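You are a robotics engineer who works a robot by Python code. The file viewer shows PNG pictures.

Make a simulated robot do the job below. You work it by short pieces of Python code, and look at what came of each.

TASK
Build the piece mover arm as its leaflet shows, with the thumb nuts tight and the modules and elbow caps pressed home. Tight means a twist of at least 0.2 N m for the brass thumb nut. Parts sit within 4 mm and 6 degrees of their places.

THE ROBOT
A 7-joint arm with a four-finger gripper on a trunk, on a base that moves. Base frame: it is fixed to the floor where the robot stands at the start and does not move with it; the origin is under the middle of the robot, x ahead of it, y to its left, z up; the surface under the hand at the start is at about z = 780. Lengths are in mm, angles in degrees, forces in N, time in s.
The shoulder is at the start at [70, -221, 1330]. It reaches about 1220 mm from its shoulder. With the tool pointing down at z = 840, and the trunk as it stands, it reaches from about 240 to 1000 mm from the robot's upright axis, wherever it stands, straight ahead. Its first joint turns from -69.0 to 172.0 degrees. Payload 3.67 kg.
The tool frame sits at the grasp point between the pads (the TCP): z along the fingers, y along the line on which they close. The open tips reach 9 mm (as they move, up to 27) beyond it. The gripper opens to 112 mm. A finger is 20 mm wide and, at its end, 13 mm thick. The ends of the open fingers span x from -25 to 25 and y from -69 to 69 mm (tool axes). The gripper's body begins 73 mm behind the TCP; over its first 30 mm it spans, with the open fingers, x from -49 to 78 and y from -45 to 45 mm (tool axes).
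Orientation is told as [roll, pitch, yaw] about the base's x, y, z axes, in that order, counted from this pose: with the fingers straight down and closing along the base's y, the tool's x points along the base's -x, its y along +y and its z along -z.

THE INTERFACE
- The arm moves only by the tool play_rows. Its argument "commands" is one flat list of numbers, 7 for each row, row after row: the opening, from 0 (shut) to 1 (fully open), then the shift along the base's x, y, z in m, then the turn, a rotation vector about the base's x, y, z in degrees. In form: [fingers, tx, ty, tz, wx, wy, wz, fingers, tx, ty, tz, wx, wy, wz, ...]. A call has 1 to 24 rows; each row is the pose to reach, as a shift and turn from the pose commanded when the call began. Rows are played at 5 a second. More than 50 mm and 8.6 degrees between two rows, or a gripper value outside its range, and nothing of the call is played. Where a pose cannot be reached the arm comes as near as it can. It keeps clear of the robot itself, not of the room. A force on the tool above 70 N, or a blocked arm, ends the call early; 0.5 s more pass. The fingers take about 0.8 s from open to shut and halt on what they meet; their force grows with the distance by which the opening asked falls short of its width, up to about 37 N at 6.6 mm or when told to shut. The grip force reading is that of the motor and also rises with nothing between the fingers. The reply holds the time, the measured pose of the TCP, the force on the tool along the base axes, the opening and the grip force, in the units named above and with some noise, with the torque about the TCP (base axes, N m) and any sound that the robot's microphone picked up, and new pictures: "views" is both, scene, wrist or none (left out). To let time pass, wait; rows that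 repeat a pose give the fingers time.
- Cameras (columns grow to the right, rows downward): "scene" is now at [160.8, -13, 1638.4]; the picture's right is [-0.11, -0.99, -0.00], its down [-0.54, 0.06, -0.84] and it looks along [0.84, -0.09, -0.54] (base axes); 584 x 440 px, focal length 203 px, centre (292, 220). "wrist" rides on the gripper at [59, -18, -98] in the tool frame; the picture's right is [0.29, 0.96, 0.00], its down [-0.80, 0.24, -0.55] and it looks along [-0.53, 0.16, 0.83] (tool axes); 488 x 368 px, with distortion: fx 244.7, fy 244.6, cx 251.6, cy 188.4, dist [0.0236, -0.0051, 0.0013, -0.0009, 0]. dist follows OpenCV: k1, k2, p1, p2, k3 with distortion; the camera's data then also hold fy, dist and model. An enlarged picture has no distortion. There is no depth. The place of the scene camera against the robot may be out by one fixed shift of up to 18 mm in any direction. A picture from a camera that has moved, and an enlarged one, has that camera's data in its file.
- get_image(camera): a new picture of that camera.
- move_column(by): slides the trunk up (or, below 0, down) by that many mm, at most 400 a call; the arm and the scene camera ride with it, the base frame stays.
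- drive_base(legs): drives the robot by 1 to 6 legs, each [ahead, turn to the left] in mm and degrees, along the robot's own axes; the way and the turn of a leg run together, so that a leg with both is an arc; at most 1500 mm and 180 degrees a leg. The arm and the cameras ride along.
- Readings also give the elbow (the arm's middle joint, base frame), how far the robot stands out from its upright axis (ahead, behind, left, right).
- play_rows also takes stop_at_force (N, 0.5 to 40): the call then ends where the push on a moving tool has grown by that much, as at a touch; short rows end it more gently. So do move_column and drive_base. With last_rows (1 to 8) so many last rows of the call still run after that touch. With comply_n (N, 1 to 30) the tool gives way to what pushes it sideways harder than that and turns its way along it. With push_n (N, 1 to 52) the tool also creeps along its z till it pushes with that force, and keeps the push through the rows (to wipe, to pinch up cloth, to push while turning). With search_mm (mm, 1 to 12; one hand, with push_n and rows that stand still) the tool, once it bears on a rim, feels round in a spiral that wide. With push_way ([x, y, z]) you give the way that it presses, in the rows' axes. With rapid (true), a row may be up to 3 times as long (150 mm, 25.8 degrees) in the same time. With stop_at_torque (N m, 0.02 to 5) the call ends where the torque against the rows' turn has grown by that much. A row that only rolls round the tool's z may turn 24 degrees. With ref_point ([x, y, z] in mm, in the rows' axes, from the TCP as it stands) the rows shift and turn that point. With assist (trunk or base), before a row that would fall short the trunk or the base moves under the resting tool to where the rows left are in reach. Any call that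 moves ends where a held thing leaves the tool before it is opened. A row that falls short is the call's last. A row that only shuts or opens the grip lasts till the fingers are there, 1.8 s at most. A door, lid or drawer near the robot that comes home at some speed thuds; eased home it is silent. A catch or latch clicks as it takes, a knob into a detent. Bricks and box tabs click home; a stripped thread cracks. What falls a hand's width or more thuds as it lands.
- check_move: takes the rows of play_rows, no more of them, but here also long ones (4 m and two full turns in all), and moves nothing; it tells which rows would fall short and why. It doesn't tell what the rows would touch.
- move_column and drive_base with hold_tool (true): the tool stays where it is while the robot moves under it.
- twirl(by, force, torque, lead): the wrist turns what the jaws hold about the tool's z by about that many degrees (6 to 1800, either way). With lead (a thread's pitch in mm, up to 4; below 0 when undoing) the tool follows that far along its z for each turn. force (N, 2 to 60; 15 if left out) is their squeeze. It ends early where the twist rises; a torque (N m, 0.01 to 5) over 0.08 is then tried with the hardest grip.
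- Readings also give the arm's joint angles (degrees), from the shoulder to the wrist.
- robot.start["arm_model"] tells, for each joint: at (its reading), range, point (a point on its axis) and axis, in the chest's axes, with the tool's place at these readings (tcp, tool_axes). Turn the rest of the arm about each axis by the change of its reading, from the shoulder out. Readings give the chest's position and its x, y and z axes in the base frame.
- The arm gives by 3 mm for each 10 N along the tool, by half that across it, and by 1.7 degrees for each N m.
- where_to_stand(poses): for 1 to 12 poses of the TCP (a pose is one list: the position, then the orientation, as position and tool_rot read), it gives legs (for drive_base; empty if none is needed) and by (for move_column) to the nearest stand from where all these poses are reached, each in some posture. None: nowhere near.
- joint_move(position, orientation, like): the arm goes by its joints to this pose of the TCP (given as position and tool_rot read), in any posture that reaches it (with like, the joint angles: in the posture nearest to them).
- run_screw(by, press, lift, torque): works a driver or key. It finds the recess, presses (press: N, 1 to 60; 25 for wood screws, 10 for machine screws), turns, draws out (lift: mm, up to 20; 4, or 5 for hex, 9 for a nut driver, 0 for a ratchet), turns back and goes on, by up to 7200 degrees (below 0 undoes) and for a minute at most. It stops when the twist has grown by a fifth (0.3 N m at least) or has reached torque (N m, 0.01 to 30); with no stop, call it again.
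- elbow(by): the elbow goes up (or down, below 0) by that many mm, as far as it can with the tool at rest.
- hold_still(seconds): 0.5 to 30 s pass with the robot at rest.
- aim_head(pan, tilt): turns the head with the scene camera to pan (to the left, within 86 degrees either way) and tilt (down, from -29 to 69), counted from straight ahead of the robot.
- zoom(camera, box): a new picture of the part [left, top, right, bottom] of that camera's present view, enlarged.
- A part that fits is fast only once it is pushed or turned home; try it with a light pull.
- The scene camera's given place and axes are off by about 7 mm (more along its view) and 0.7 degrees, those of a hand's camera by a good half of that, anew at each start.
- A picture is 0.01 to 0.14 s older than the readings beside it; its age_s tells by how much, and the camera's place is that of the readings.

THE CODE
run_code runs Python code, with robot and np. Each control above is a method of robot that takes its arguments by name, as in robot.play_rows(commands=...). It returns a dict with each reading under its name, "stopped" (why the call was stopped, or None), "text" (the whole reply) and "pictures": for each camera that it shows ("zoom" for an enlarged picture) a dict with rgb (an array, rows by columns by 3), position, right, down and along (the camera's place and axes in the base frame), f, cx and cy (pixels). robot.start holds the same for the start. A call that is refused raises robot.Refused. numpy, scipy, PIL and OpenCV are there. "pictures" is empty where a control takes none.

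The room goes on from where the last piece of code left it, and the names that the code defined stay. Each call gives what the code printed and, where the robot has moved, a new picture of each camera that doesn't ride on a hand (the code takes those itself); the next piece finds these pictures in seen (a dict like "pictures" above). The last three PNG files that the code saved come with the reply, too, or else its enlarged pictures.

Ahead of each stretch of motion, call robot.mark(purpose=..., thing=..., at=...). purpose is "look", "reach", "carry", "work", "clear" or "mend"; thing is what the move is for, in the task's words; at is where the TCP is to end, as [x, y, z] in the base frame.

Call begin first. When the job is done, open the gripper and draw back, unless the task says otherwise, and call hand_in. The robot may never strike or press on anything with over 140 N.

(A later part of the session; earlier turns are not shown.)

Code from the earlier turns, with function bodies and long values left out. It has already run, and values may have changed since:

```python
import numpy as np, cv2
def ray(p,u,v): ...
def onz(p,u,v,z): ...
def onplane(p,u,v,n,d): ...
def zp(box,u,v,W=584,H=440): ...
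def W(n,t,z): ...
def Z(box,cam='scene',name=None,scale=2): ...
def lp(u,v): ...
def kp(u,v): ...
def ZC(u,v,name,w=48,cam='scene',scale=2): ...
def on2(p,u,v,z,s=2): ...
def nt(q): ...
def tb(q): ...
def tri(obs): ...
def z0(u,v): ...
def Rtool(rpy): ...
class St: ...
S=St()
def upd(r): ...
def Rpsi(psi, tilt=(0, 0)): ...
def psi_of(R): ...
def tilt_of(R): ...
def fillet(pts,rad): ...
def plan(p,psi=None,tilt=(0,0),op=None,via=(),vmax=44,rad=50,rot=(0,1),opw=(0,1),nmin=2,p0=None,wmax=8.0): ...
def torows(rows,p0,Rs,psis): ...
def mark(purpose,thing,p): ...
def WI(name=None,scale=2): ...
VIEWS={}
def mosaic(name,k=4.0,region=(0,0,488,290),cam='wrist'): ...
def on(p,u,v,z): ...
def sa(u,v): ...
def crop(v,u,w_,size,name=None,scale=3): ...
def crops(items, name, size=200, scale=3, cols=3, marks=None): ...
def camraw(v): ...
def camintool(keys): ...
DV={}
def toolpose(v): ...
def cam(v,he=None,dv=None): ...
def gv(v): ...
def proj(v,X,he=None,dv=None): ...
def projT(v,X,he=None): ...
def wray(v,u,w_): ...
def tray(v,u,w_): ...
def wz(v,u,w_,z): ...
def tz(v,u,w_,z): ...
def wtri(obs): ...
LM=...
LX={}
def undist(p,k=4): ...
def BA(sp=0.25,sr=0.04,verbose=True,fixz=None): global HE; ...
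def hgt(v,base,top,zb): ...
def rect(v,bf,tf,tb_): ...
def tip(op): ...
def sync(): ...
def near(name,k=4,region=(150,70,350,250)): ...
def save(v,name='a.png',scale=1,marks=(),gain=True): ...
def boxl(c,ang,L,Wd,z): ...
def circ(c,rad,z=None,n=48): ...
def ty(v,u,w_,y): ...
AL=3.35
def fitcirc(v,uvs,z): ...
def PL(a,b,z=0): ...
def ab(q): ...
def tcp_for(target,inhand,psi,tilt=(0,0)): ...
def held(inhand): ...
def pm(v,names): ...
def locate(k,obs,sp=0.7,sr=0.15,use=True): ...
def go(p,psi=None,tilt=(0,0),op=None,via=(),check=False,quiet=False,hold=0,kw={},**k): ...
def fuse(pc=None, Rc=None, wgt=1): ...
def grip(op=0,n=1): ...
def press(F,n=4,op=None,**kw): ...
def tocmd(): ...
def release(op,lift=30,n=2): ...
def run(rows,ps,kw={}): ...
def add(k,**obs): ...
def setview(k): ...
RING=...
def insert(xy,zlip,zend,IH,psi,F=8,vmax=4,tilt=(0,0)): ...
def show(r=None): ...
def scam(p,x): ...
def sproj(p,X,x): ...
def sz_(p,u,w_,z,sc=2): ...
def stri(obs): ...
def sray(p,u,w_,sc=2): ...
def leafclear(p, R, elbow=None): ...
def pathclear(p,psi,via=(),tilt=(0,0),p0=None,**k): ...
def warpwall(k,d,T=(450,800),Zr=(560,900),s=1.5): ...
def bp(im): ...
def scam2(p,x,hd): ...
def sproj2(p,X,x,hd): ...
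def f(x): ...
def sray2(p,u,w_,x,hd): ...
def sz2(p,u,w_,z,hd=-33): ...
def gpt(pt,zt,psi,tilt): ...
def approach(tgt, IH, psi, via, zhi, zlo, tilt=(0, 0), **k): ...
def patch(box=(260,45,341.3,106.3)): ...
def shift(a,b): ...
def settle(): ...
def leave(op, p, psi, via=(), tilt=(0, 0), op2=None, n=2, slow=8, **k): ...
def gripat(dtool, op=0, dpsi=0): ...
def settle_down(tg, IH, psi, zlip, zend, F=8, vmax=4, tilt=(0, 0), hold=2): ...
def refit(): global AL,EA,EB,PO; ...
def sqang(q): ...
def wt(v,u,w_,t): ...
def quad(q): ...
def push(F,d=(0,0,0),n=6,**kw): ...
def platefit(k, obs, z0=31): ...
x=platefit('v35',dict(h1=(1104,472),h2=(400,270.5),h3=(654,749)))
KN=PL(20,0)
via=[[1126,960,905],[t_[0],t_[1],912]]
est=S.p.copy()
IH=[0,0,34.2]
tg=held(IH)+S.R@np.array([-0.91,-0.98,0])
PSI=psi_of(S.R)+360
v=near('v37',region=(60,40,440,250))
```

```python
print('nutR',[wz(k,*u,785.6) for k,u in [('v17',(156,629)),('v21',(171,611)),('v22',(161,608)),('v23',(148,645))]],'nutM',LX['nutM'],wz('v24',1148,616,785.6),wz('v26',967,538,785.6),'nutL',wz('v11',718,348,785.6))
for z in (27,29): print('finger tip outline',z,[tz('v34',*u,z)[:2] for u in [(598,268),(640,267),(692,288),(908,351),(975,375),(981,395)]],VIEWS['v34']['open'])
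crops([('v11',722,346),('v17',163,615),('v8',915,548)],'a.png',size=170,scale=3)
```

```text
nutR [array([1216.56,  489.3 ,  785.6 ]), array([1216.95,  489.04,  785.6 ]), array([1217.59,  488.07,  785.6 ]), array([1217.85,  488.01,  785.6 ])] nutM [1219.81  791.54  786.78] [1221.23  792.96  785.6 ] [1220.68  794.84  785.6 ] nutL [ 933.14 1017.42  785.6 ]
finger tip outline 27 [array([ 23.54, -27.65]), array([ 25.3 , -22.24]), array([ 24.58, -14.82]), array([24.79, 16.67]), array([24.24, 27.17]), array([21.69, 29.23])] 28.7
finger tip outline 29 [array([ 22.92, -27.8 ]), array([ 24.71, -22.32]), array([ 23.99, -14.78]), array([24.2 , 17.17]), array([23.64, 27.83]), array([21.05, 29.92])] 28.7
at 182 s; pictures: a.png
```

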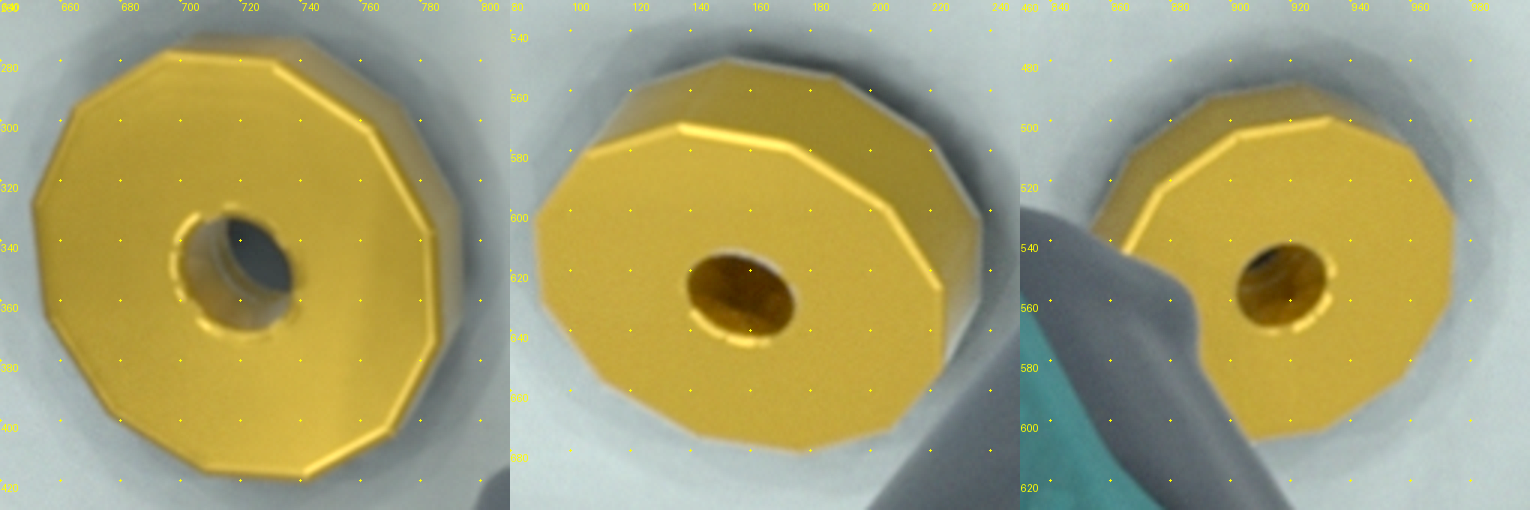

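```python
NR=np.array([1217,488.8]); S.p=S.pm.copy()
mark('reach','thumb nut',[*NR,808])
leave(17,[1200,489,845],90,via=[[*S.p[:2],900],[1190,500,897]],rad=30,op2=36,opw=(0.25,0.8),rot=(0.15,0.9),slow=0)
go([*NR,815],90,via=[[NR[0],NR[1],828]],rad=8,vmax=5,kw=dict(stop_at_force=4),hold=1)
v=near('v38'); save(v,marks=[projT(v,circ([0,0],12.2,S.p[2]-785.6))])
```

```text
t 186.3 p [1201.48  488.02  846.96] psi 90.01 tilt [0.53 0.  ] open 35.9 grip 0.0 F [-0.14  0.03  0.1 ] T [-0.03 -0.01 -0.02] stop 
   j [93, 33, 47, 63, -65, -55, -71] elbow [ 811.  382. 1328.] 
   meas-cmd [ 1.48 -0.98  1.96]
t 188.5 p [1217.39  489.06  814.8 ] psi 90.03 tilt [0.01 0.06] open 35.5 grip 0.1 F [-0.93  0.38  0.1 ] T [-0.02  0.03 -0.03] stop 
   j [89, 30, 47, 57, -63, -55, -74] elbow [ 821.  406. 1301.] 
   meas-cmd [ 1.31  0.87 -0.67]
at 189 s; pictures: scene, a.png
```

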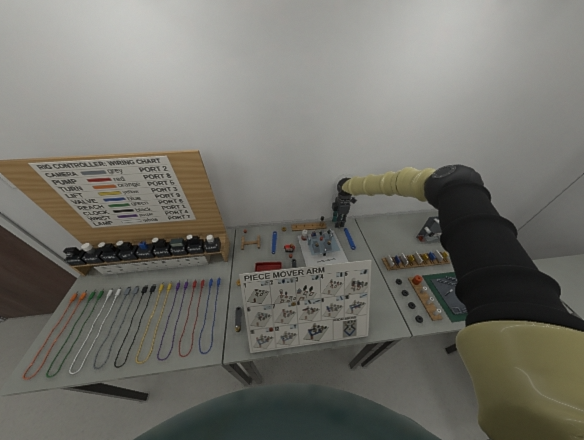

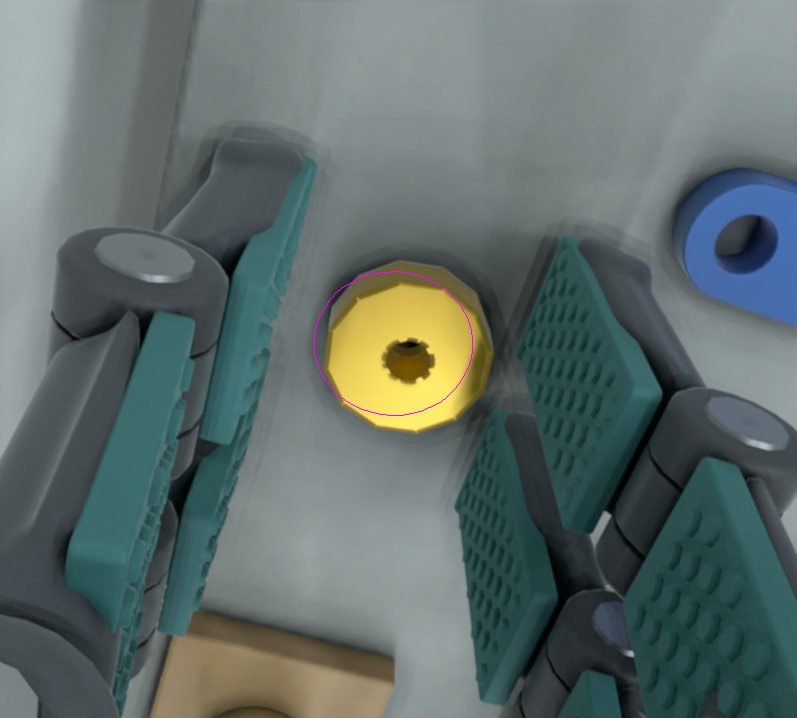

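```python
LM['nutR']=[('v17',156.5,627),('v21',171,611),('v38',408.5,360)]
add('v38',lk2s=(746,244))
BA(0.8,0.12,verbose=False); est=S.p.copy(); setview('v38'); print(LX['nutR'],LX['lk2s'],DV['v38'],est,S.p)
def nutgrab(xy,psi,back=1.3):
    ps=psi_of(S.R); ps+=360*round((S.psi-ps)/360); z0_=S.p[2]
    rows=[(S.cop,np.r_[xy,z0_-1],psi,(0,0))]+[(S.cop,np.r_[xy,z],psi,(0,0)) for z in np.arange(z0_-3.5,802.9,-2.0)]
    r=run(rows,ps,dict(stop_at_force=3)); S.ztouch=S.pm[2]
    if not r['stopped']: return r
    F=nt(r['contact_force'])[2]
    q=S.p+[0,0,back+max(F,0)*0.3]
    r=upd(robot.play_rows(commands=torows([(S.cop,q,psi,(0,0)),(0,q,psi,(0,0))],S.p,Rpsi(psi),psi))); S.cop=0; fuse(); show(); return r
r=nutgrab(LX['nutR'][:2],90)
v=near('v39'); save(v,marks=[projT(v,circ([0,0],12.2,S.p[2]-785.6))])
```

```text
HE [ 5.5   0.54 -9.45  0.14  0.06  0.05] sd [0.35 0.25 0.55 0.08 0.09 0.07] fing [24.21  5.33 -0.22] {'v2': (56.2, 25.8), 'v1': (79.6, 21.1), 'v0': (112.1, 9.0)} rms 0.41
[1215.53  489.6   787.01] [1173.81  459.01  784.23] [-0.26 -0.2  -0.22 -0.    0.   -0.  ] [1217.39  489.06  814.8 ] [1218.16  489.48  813.53]
t 190.2 p [1214.4   489.03  806.95] psi 90.11 tilt [0.08 0.17] open 36.1 grip 0.1 F [0.46 0.98 0.3 ] T [-0.01 -0.01 -0.01] stop stopped in row 5: the force on the tool changed by as much as was asked; th
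   j [89, 30, 47, 57, -63, -54, -74] elbow [ 825.  404. 1296.] 
   meas-cmd [-1.14 -0.57  2.92]
t 191.0 p [1215.62  489.17  808.3 ] psi 89.81 tilt [ 0.06 -0.09] open 22.7 grip 36.9 F [-0.41  0.1  -0.1 ] T [-0.02  0.01  0.03] stop 
   j [89, 30, 47, 57, -63, -54, -73] elbow [ 825.  407. 1298.]
at 191 s; pictures: scene, a.png
```

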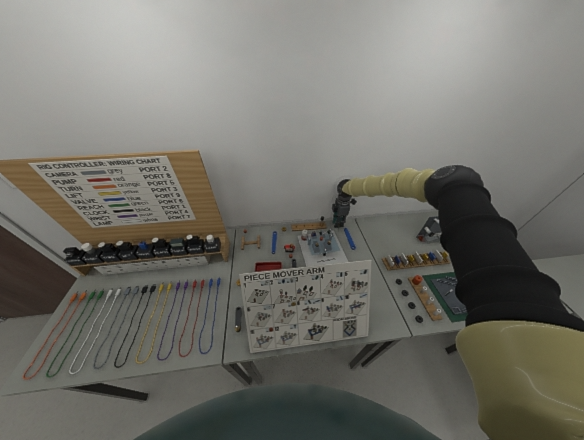

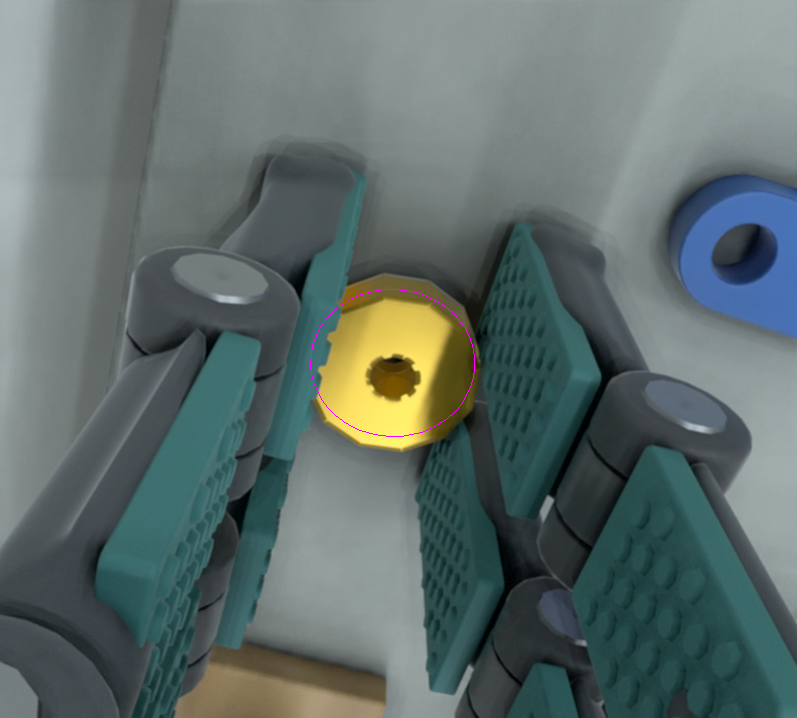

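```python
for z in (19,20,21,22): print(z,tz('v39',393,377.5,z),np.linalg.norm(tz('v39',392,297,z)-tz('v39',402,451,z)),tz('v39',392,297,z),tz('v39',388,273,z+8),tz('v39',388,273,z+9))
IH=[0,0,30.6]; st=LX['st2']
mark('carry','thumb nut',[st[0],st[1],870])
approach(st,IH,90,[[1210,489,892],[st[0]+3,st[1]-2,895]],851,844,rad=25)
settle()
v=near('v40',region=(100,40,400,250)); save(v,marks=pm('v40',['st1','st2','st3','vsb_FL','m1b_FL','plBR','m1_BL','m2_BL','sR_FL','sR_BL','lk2s','lk2b']))
```

```text
19 [ 0.09  0.05 19.  ] 25.16595929105724 [12.07 -3.59 19.  ] [12.15 -4.33 27.  ] [11.76 -4.24 28.  ]
20 [-0.42  0.19 20.  ] 25.365133271524687 [11.66 -3.49 20.  ] [11.76 -4.24 28.  ] [11.37 -4.14 29.  ]
21 [-0.93  0.33 21.  ] 25.56430725199215 [11.24 -3.38 21.  ] [11.37 -4.14 29.  ] [10.98 -4.05 30.  ]
22 [-1.44  0.46 22.  ] 25.763481232459597 [10.83 -3.27 22.  ] [10.98 -4.05 30.  ] [10.59 -3.95 31.  ]
t 193.5 p [1100.78  568.75  875.05] psi 89.81 tilt [ 0.07 -0.09] open 22.7 grip 36.7 F [ 0.34  0.21 -0.7 ] T [-0.01 -0.03  0.01] stop 
   j [103, 35, 40, 87, -73, -49, -50] elbow [ 793.  363. 1405.] 
   meas-cmd [-1.64  0.87  0.45]
at 194 s; pictures: scene, a.png
```

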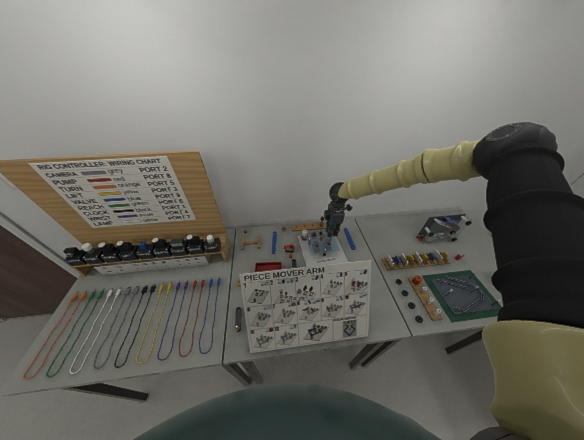

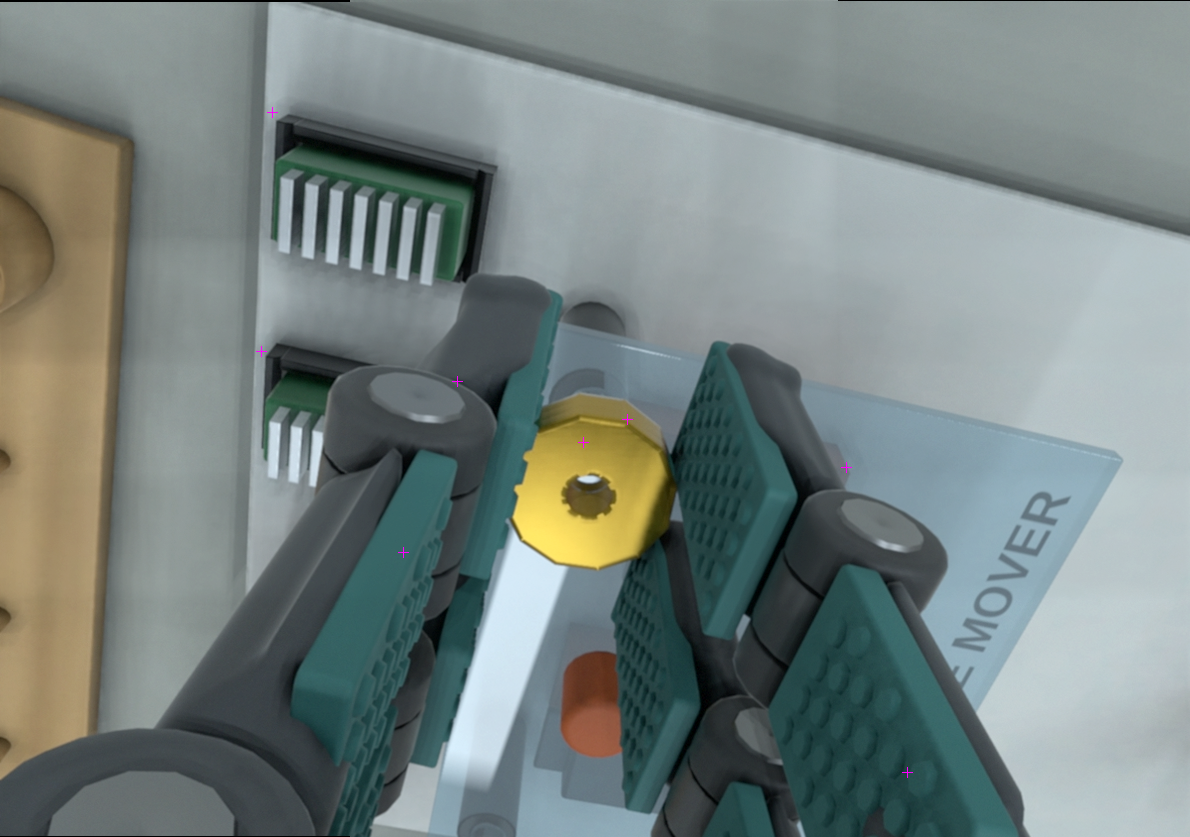

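```python
add('v40',m2_BL=(277,122),m1_BL=(267,360),m2b_FL=(497,166),cc2=(1121,459),Rr=(1070,497))
add('v13',m2b_FL=(286,213)); del LM['cc2']
BA(0.8,0.12,verbose=False); refit(); est=S.p.copy(); setview('v40'); IH=[-1.1,0.3,30.6]; st=LX['st2']; print(DV['v40'],est,S.p,tilt_of(S.R),held(IH),st)
r=settle_down(st,IH,90,842,826,F=4,vmax=2,hold=2)
v=near('v41'); save(v,marks=[proj(v,st)[0]])
```

```text
HE [ 5.59  0.55 -9.63  0.15  0.07  0.06] sd [0.35 0.25 0.55 0.08 0.09 0.07] fing [24.25  5.34 -0.16] {'v2': (56.2, 25.9), 'v1': (79.6, 21.1), 'v0': (112.1, 9.0)} rms 0.41
[1065.19  620.62] 3.4726234886994964 0.28 {'st1': array([34.06, 54.71]), 'st2': array([ 33.81, -54.77]), 'st3': array([-43.74,   0.23])} 786.8904688966905 800.4827672880463
[ 0.81 -0.79 -0.13 -0.02 -0.02 -0.01] [1101.22  568.5   874.92] [1101.83  568.29  874.97] [ 0.01 -0.11] [1101.59  569.4   844.37] [1102.26  567.99  840.88]
t 195.7 p [1102.58  566.81  872.01] psi 90.21 tilt [ 0.07 -0.09] open 22.7 grip 36.8 F [ 0.12 -0.39 -1.  ] T [-0.   -0.01 -0.01] stop stopped in row 6: the force on the tool changed by as much as was asked; th
   j [103, 35, 40, 87, -73, -49, -51] elbow [ 791.  364. 1402.] 
   meas-cmd [ 0.02 -0.08 15.41]
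   held at [1102.33  567.95  841.41]
at 196 s; pictures: scene, a.png
```

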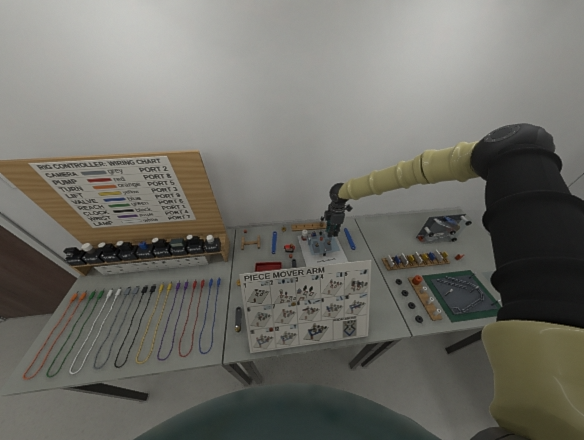

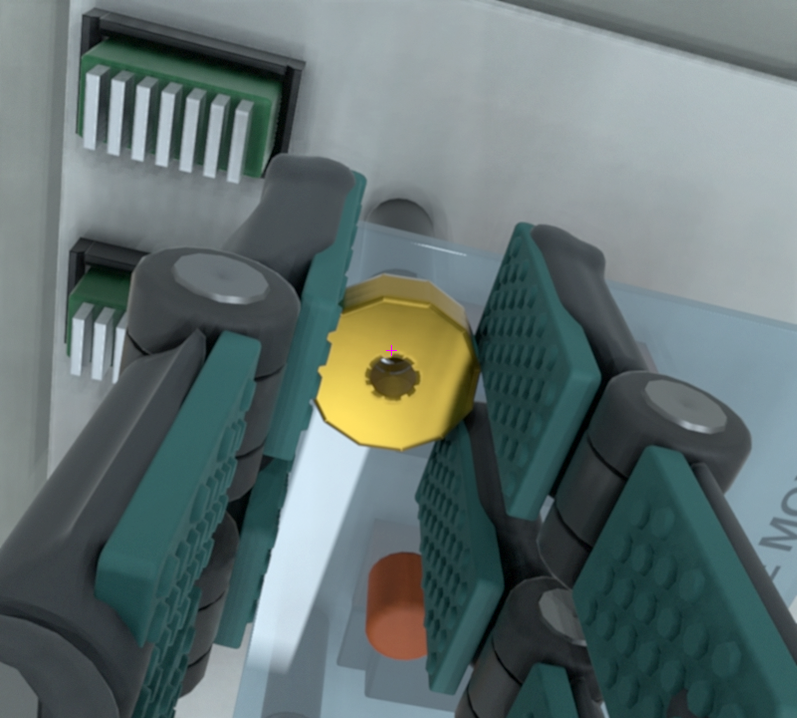

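```python
z=mosaic('v41z',k=6,region=(205,110,286,171))
IHn=np.array([-1.1,0.3,21.4]); u=projT(z,IHn)[0]
crops([('v41z',*u),('v41z',*u)],'a.png',size=120,scale=6,marks=[[],[projT(z,circ(IHn,3.4)),projT(z,circ(IHn,3.4,30.4)),projT(z,circ(IHn,2.1,30.4))]])
locate('v41',[('m2_BL',82,17),('m1_BL',70,255),('m2b_FL',305,62)],use=False)
```

```text
dv [ 0.82 -0.2  -0.14 -0.   -0.04 -0.02] res [[0.8, -0.5], [-0.2, 0.0], [-1.3, 0.1]] p [1103.03  566.48  871.38] psi 90.21 tilt [ 0.04 -0.12]
at 196 s; pictures: a.png
```

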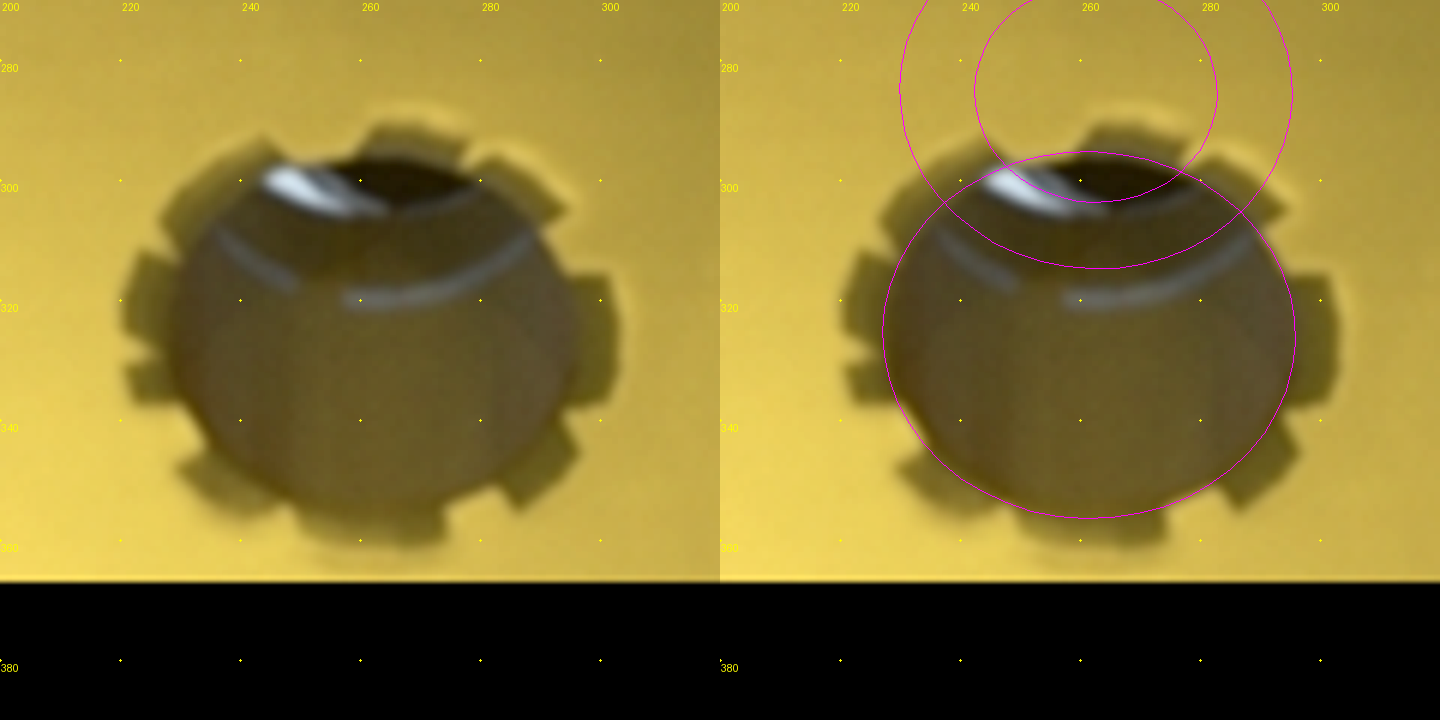

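```python
locate('v41',[('m2_BL',82,17),('m1_BL',70,255),('m2b_FL',305,62)])
d=st-held(IH); d[2]=0; d[0]-=0.15; print(d)
mark('work','thumb nut',[st[0],st[1],859])
r=push(3,d,n=4)
def turn(deg,F=None,step=8,tq=None,centre=None,dz=0):
    # turn about the held nut's axis
    N=int(np.ceil(abs(deg)/step)); c=np.array([IH[0],IH[1],0]) if centre is None else np.array(centre,float); ps=psi_of(S.R); ps+=360*round((S.psi-ps)/360)
    ax=S.p+Rpsi(ps)@c; rows=[(S.cop,ax-Rpsi(ps+deg*(i+1)/N)@c+[0,0,dz*(i+1)/N],ps+deg*(i+1)/N,(0,0)) for i in range(N)]
    kw={}
    if F: kw['push_n']=F
    if tq: kw['stop_at_torque']=tq
    r=upd(robot.play_rows(commands=torows(rows,S.p,Rpsi(ps),ps),**kw)); fuse(); S.psi=psi_of(S.R)+360*round((ps+deg-psi_of(S.R))/360) if not r['stopped'] else psi_of(S.R)+360*round((ps+deg/2-psi_of(S.R))/360); show(); print('   held at',held(IH)); return r
```

```text
dv [ 0.82 -0.2  -0.14 -0.   -0.04 -0.02] res [[0.8, -0.5], [-0.2, 0.0], [-1.3, 0.1]] p [1103.03  566.48  871.38] psi 90.21 tilt [ 0.04 -0.12]
[-0.69  0.39  0.  ]
t 196.8 p [1102.23  567.88  867.94] psi 90.26 tilt [ 0.16 -0.11] open 22.7 grip 36.7 F [-0.58  0.58 -0.5 ] T [0.04 0.03 0.  ] stop 
   j [103, 35, 39, 87, -73, -48, -52] elbow [ 793.  366. 1400.] {'mean force': [0.19, 0.69, 0.14]}
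   held at [1101.98  569.06  837.34]
at 197 s; pictures: scene
```

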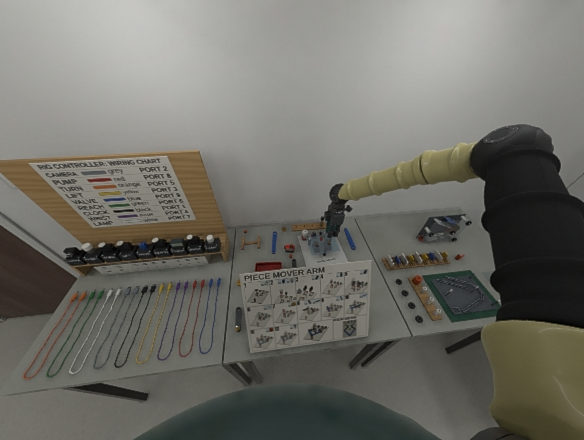

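```python
h=held(IH); r=go(S.p+[0,-0.3,826-h[2]],90.2,vmax=2,kw=dict(stop_at_force=3)); print(held(IH))
v=near('v42'); save(v,marks=[proj(v,st)[0]])
```

```text
t 198.4 p [1101.27  568.25  862.72] psi 90.31 tilt [ 0.18 -0.02] open 22.7 grip 36.5 F [0.05 2.25 0.1 ] T [0.05 0.07 0.08] stop stopped in row 5: the force on the tool changed by as much as was asked; th
   j [102, 34, 39, 86, -73, -48, -52] elbow [ 798.  364. 1397.] 
   meas-cmd [-0.96  0.67  6.13]
[1100.98  569.45  832.13]
at 198 s; pictures: scene, a.png
```

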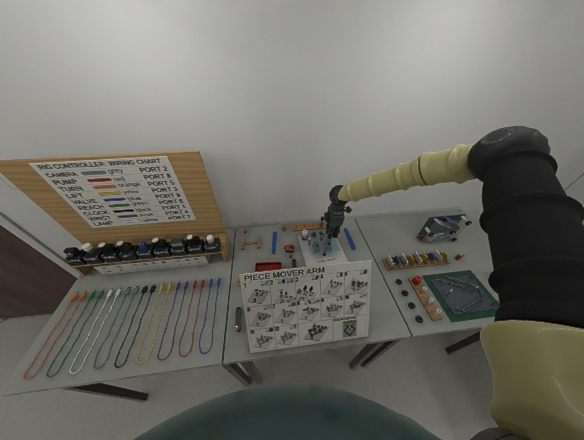

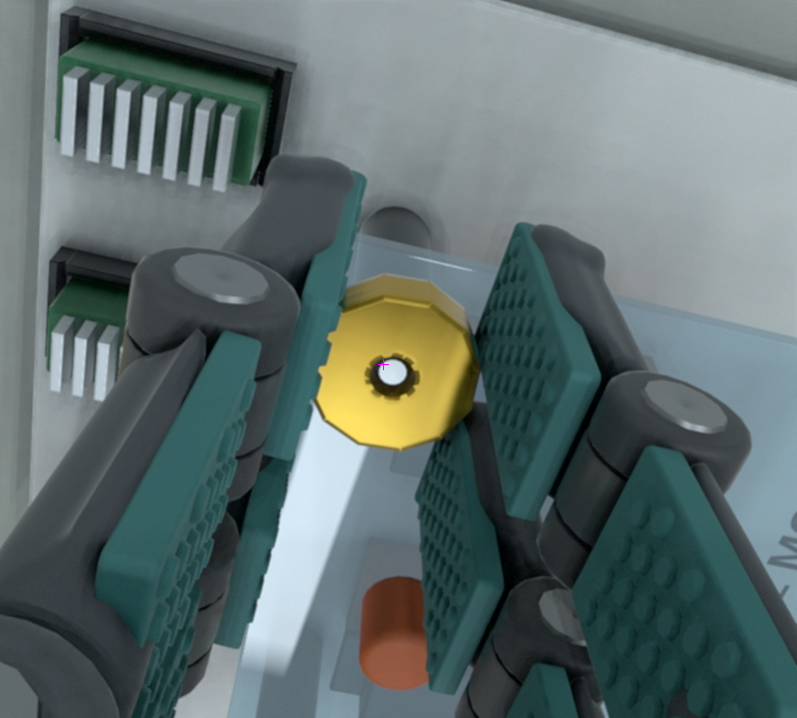

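```python
IH=[-1.0,0.3,30.6]; S.psi=90.3
r=turn(-176,F=2.5,tq=0.2); print(r['text'][:0])
v=near('v43'); save(v,marks=[proj(v,st)[0]])
```

```text
t 203.2 p [1100.62  567.41  861.81] psi -85.85 tilt [ 0.09 -0.22] open 22.7 grip 36.7 F [-0.56 -1.97  0.8 ] T [-0.03 -0.01  0.  ] stop 
   j [112, 13, 8, 86, -25, -28, 98] elbow [ 848.  531. 1490.] 
   held at [1101.11  566.49  831.21]
at 203 s; pictures: scene, a.png
```

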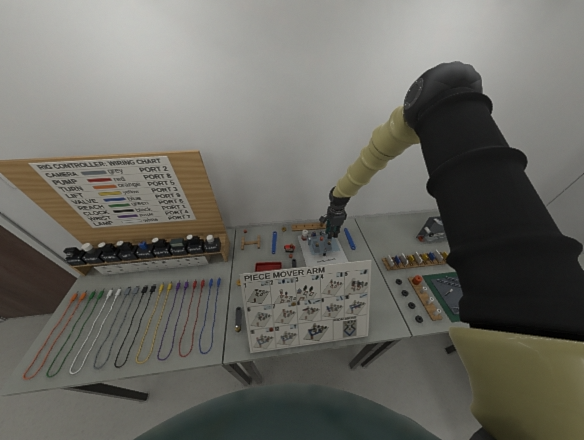

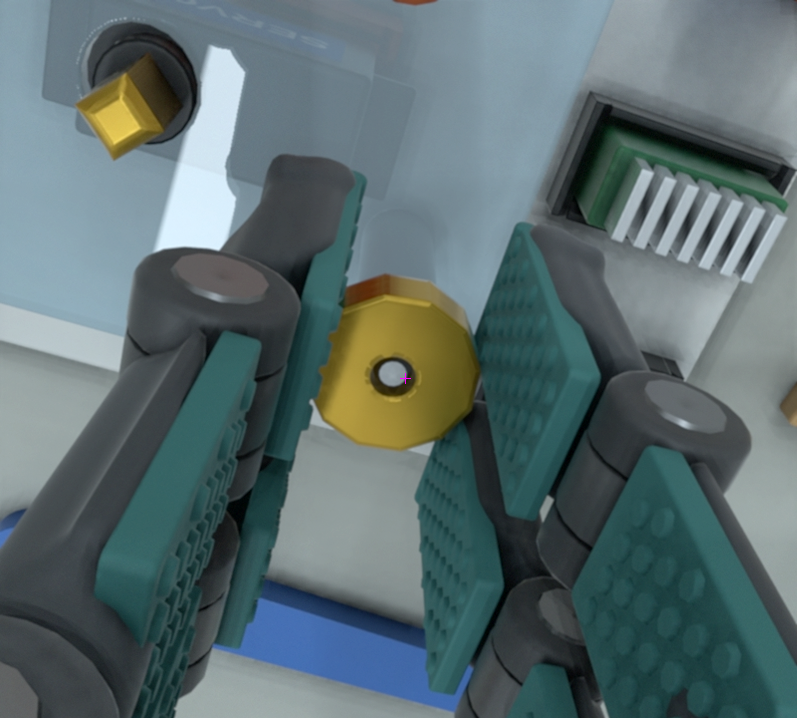

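```python
ps=S.psi; q=S.p+S.R@np.array([-1.0,0.3,0])+[0,0,-0.0]
r=run([(30,S.p,ps,(0,0)),(30,q,ps,(0,0)),(30,q,ps,(0,0))],ps)
r=upd(robot.twirl(by=1440,force=20,torque=0.3,lead=1.0)); print(r['text']); fuse(); S.cop=r['opening']; show()
v=near('v44',region=(100,40,400,250)); save(v,marks=pm('v44',['st1','st2','st3','m2_BL','m1_BL','nutM','lk2s','lk2b']))
```

```text
t 203.8 p [1101.23  568.6   861.21] psi -85.82 tilt [0.13 0.32] open 29.6 grip 0.2 F [-0.53  0.5  -0.7 ] T [-0.02 -0.   -0.03] stop 
   j [112, 13, 8, 86, -25, -29, 98] elbow [ 848.  531. 1489.] 
   meas-cmd [ 0.24  2.16 -0.6 ]
t: 267.0
position: [1236.6, -80.6, 857.9]
tool_rot: [-0.9, 0.1, 131.8]
contact_force: [0.3, 0.9, 0.1]
mean force: [-0.23, 0.12, -0.39]
wrist_torque: [0.0, -0.02, 0.02]
opening: 34.3
gripper_force: 0.0
joint angles: [107.5, -15.0, -26.1, 86.1, 55.9, -37.2, 151.5]
elbow: [1128.7, 205.2, 1451.6]
trunk travel left (down, up): [-778.0, 62.0]
robot x, y, heading: [716.1, 594.2, -33.0]
stands out: [897.0, 280.0, 300.0, 357.0]
chest position: [714.3, 596.3, 1328.8]
chest axes: [[0.8387, -0.5446, -0.0003], [0.5446, 0.8387, 0.0002], [0.0001, -0.0003, 1.0]]
head pan, tilt: [-5.1, 45.0]
fingers rolled: 1190.0
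strokes: 8
t 267.0 p [1101.79  567.6   857.56] psi 162.88 tilt [ 0.72 -0.27] open 34.3 grip 0.0 F [-0.21  0.93  0.1 ] T [ 0.01 -0.02  0.02] stop 
   j [108, -15, -26, 86, 56, -37, 152] elbow [ 862.  757. 1452.] {'mean force': [-0.23, 0.12, -0.39], 'fingers rolled': 1190.0, 'strokes': 8}
at 267 s; pictures: scene, a.png
```

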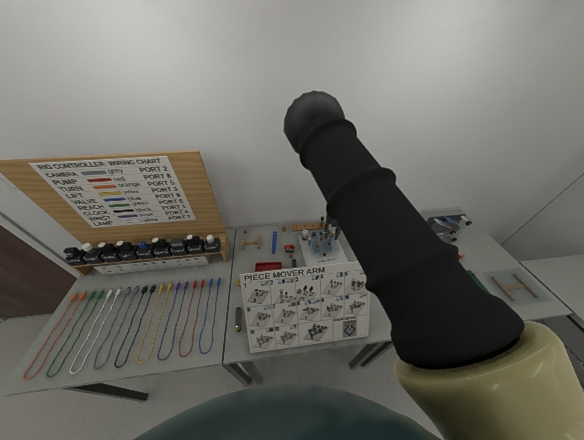

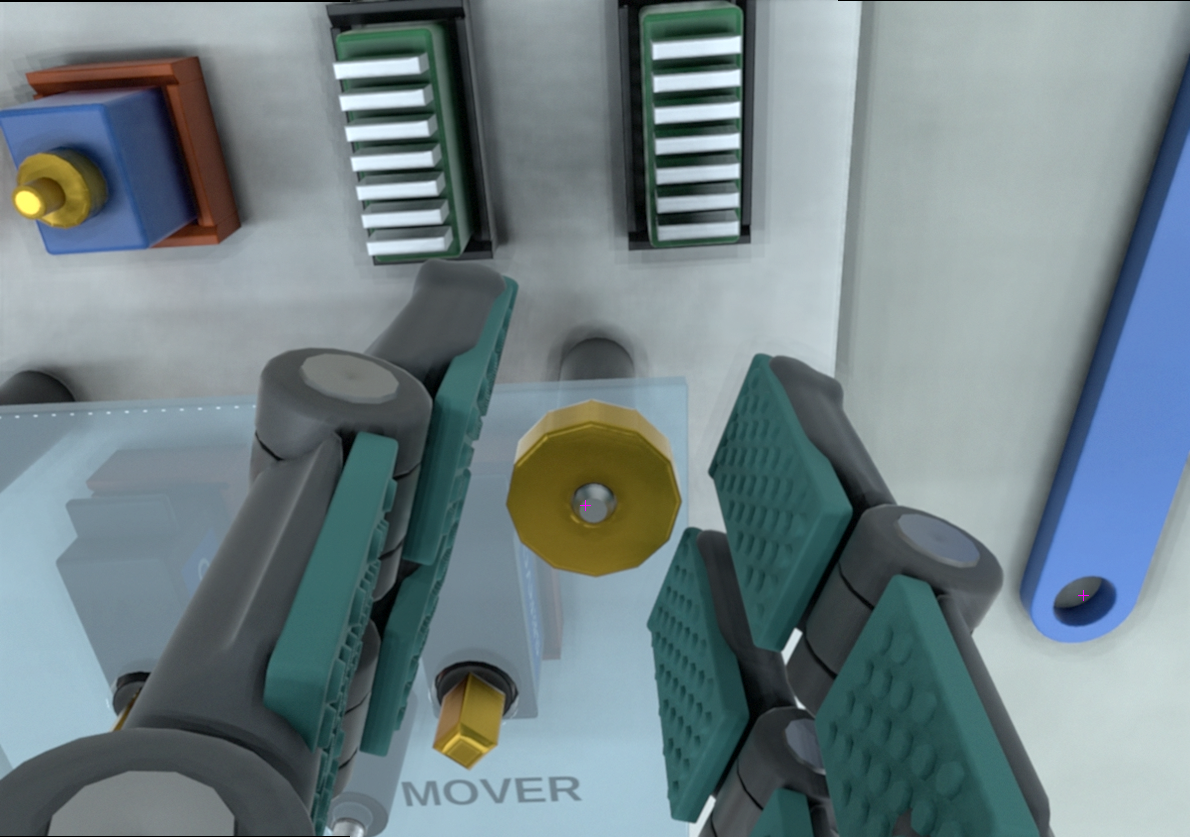

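```python
print(r['stopped'],np.round(pm('v44',['st2','vs_BH','vsb_FL','lk2b']),1))
z=mosaic('v44z',k=6,region=(200,110,295,190))
save(z,'a.png',scale=2)
print([ (k,wz('v44',*u,zz)) for k,u,zz in [('st2',(593,507),841),('vsb_FL',(241,225),786.8),('cc2',(688,380),826.5),('shR',(466,750),843)]])
```

```text
None [[ 585.5  505.1]
 [  11.8   68.4]
 [ 230.5  223.3]
 [1083.1  595.5]]
[('st2', array([1102.01,  566.91,  841.  ])), ('vsb_FL', array([1128.77,  629.51,  786.8 ])), ('cc2', array([1115.46,  553.01,  826.5 ])), ('shR', array([1057.15,  588.59,  843.  ]))]
at 267 s; pictures: a.png
```

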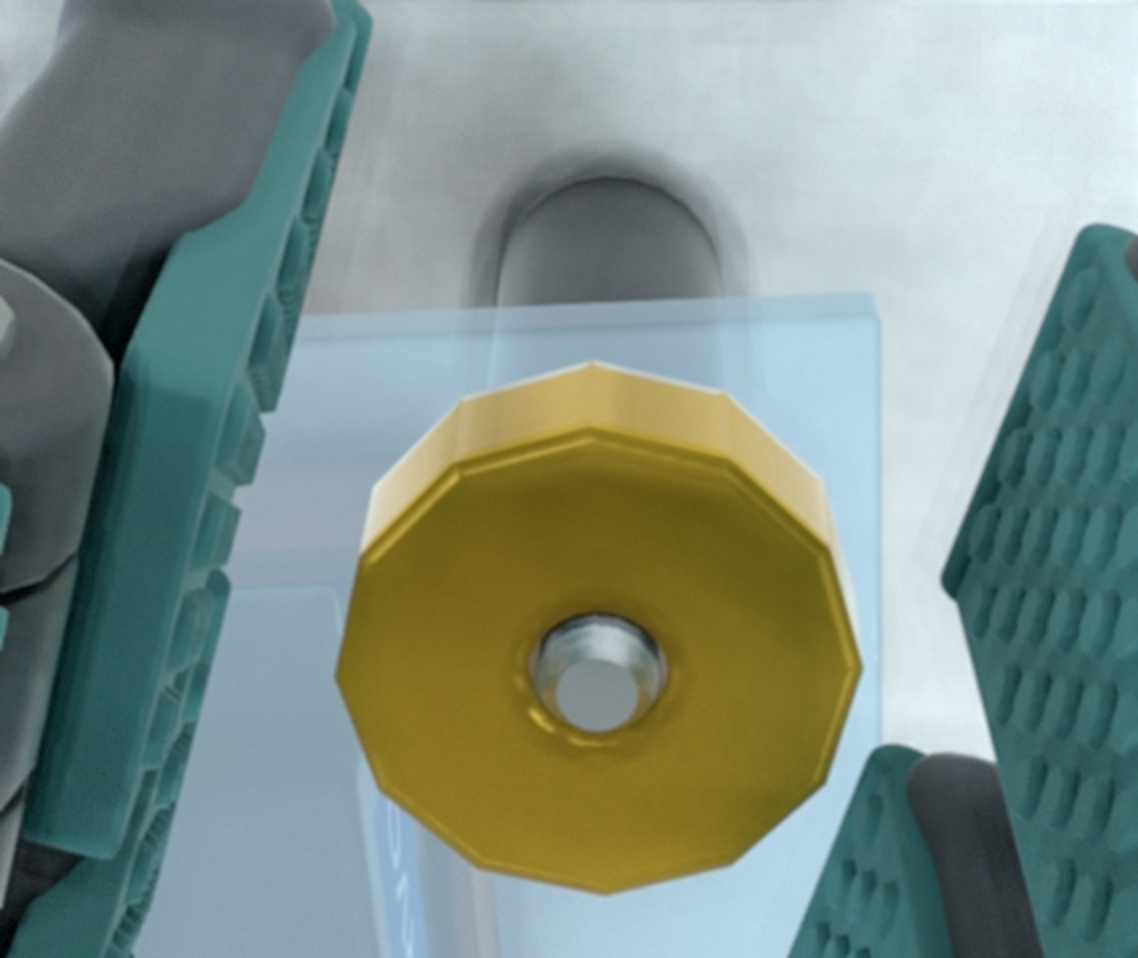

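```python
for zz in (18,19,20,21):
    a_,b_=tz('v44z',335/2,675/2,zz),tz('v44z',862/2,667/2,zz); print(zz,np.linalg.norm(a_-b_),(a_+b_)/2)
S.psi=psi_of(S.R)-360; ps=S.psi; S.cop=34.3
c_=(tz('v44z',335/2,675/2,19.3)+tz('v44z',862/2,667/2,19.3))/2
q=S.p+S.R@np.array([c_[0],c_[1],0])*[1,1,0]+[0,0,1.5]; print(q-S.p)
r=run([(33,q,ps,(0,0))]*2,ps)
r=upd(robot.twirl(by=540,force=20,torque=0.3,lead=1.0)); fuse(); S.cop=r['opening']; show(); print(r['text'].split('\n')[-4:])
```

```text
18 25.458073150011387 [-0.12  0.8  18.  ]
19 25.66087651775253 [-0.63  0.94 19.  ]
20 25.86367988549368 [-1.15  1.08 20.  ]
21 26.06648325323483 [-1.67  1.23 21.  ]
[-1.04 -0.71  1.5 ]
t 267.9 p [1100.43  566.1   859.04] psi 163.01 tilt [-0.02 -0.12] open 32.7 grip 0.1 F [0.79 0.24 0.2 ] T [-0.01  0.   -0.04] stop 
   j [108, -16, -26, 86, 56, -37, 152] elbow [ 863.  764. 1451.] 
   meas-cmd [-0.32 -0.79 -0.02]
t 294.4 p [1101.98  566.68  859.74] psi -42.60 tilt [0.57 0.51] open 34.7 grip 0.0 F [ 0.26  0.74 -0.1 ] T [0.02 0.04 0.  ] stop the twist at the wrist rose to the torque asked for
   j [112, 4, -3, 86, 3, -27, 33] elbow [ 859.  599. 1494.] {'mean force': [0.27, 0.18, 0.09], 'fingers rolled': 184.0, 'strokes': 4}
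['head pan, tilt: [-5.1, 45.0]', 'fingers rolled: 184.0', 'strokes: 4', 'stopped: the twist at the wrist rose to the torque asked for']
at 294 s; pictures: scene
```

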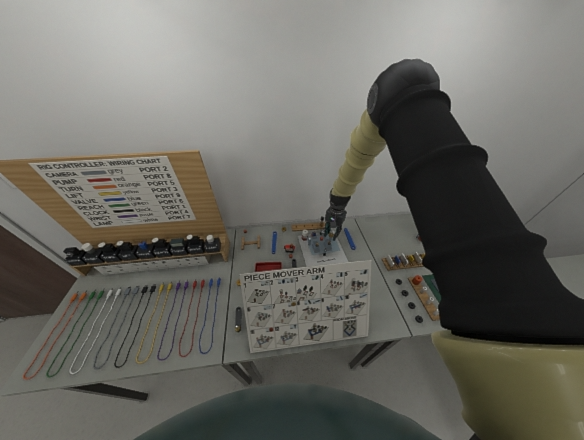

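```python
S.psi=psi_of(S.R)
v=near('v45',region=(60,0,440,250)); save(v,marks=pm('v45',['st1','st2','st3','m2_BL','m1_BL','m2b_FL','lk2s','lk2b','P','Rr','plBR','vsb_FL']))
```

```text
at 294 s; pictures: a.png
```

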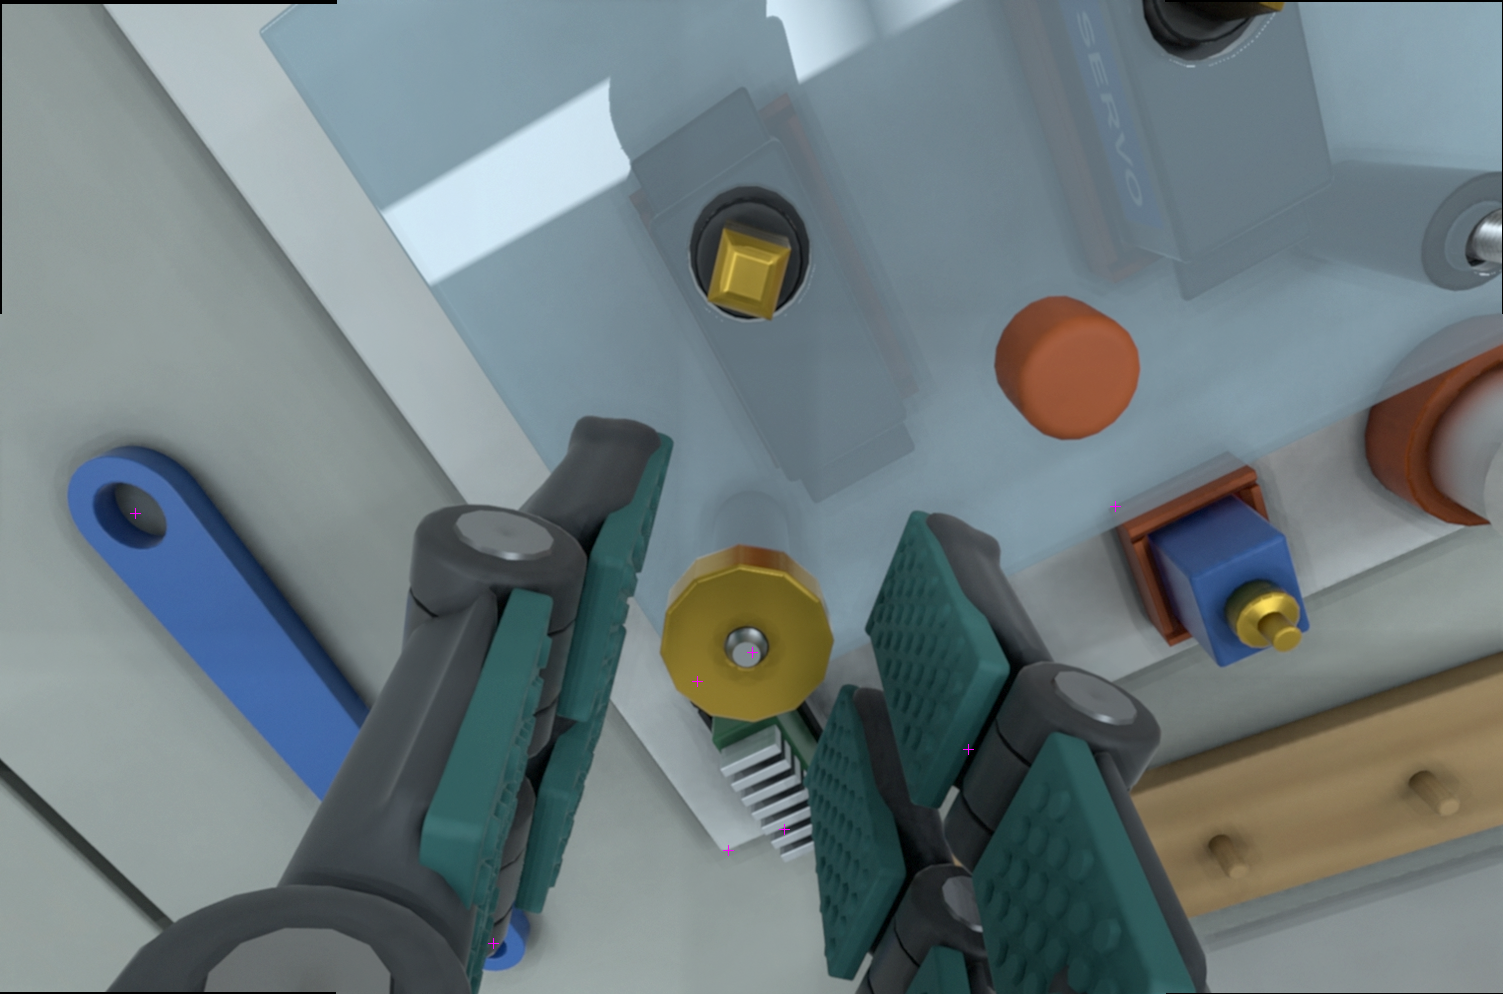

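```python
NM=np.array([1219.0,792.5])
mark('reach','second thumb nut',[*NM,808])
S.cop=34.7
go([1203,792,846],-90,op=36,via=[[*S.p[:2],897],[1190,780,897]],rad=30,rot=(0.15,0.85),quiet=True)
go([*NM,815],-90,via=[[NM[0],NM[1],828]],rad=8,vmax=5,kw=dict(stop_at_force=4),hold=1)
v=near('v46'); save(v,marks=[projT(v,circ([0,0],12.7,S.p[2]-786.9))])
```

```text
t 299.3 p [1218.67  792.74  815.06] psi -89.92 tilt [ 0.04 -0.04] open 35.9 grip 0.1 F [ 0.22  0.6  -0.2 ] T [-0.03 -0.01  0.  ] stop 
   j [99, -15, -5, 58, 12, -41, 93] elbow [ 874.  768. 1372.] 
   meas-cmd [-1.09  0.79  0.19]
at 299 s; pictures: scene, a.png
```

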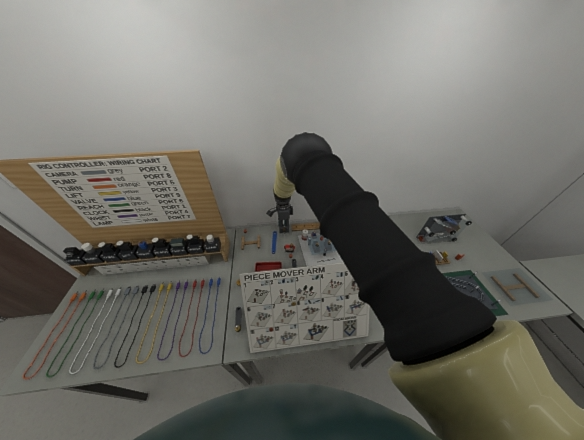

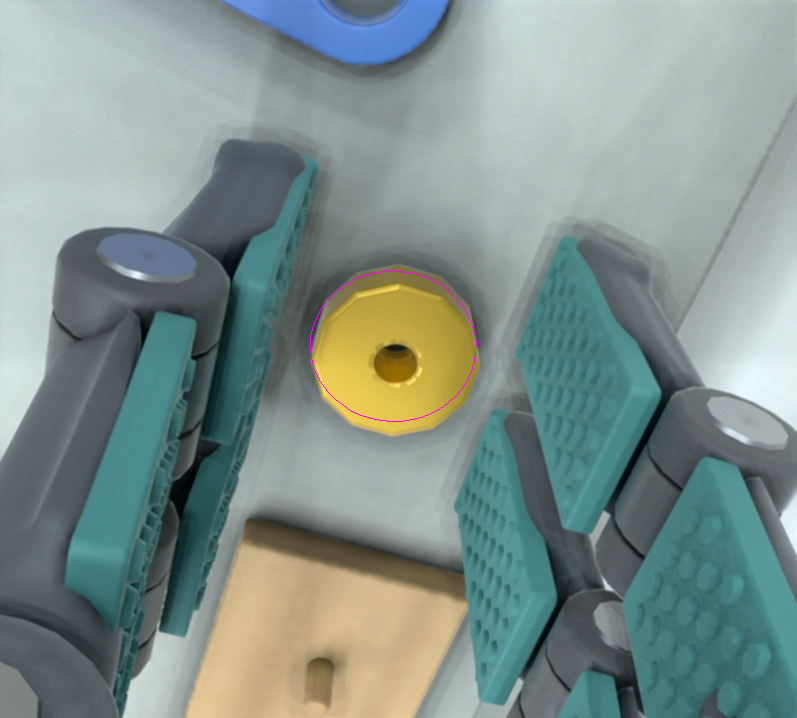

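```python
zz=S.p[2]-786.9; d=tz('v46',395.5,364,zz); print(d); w_=S.p+S.R@d
r=nutgrab(w_[:2],-90)
v=near('v47'); zz=21.4
save(v,'b.png',marks=[projT(v,circ([0,0],12.7,zz)),projT(v,[0,0,zz])[0]])
pump=np.array([*RING]); st=LX['st1']; print('pump dir',np.degrees(np.arctan2(*(ab(pump)-ab(st))[::-1]))+AL,np.linalg.norm(pump-st[:2]))
```

```text
[-2.19  1.   28.16]
t 301.0 p [1219.36  790.53  806.72] psi -89.79 tilt [ 0.14 -0.04] open 35.9 grip 0.1 F [0.1  0.41 1.2 ] T [-0.    0.02 -0.02] stop stopped in row 6: the force on the tool changed by as much as was asked; th
   j [98, -14, -6, 57, 12, -41, 92] elbow [ 878.  763. 1365.] 
   meas-cmd [-0.34 -0.03  3.17]
t 301.6 p [1219.02  789.91  808.94] psi -90.18 tilt [ 0.22 -0.05] open 23.2 grip 36.9 F [-0.12 -0.19 -0.8 ] T [-0.02 -0.01 -0.03] stop 
   j [98, -14, -6, 57, 12, -41, 93] elbow [ 875.  765. 1366.] 
pump dir 18.610415864806484 45.83613447875085
at 302 s; pictures: scene, b.png
```

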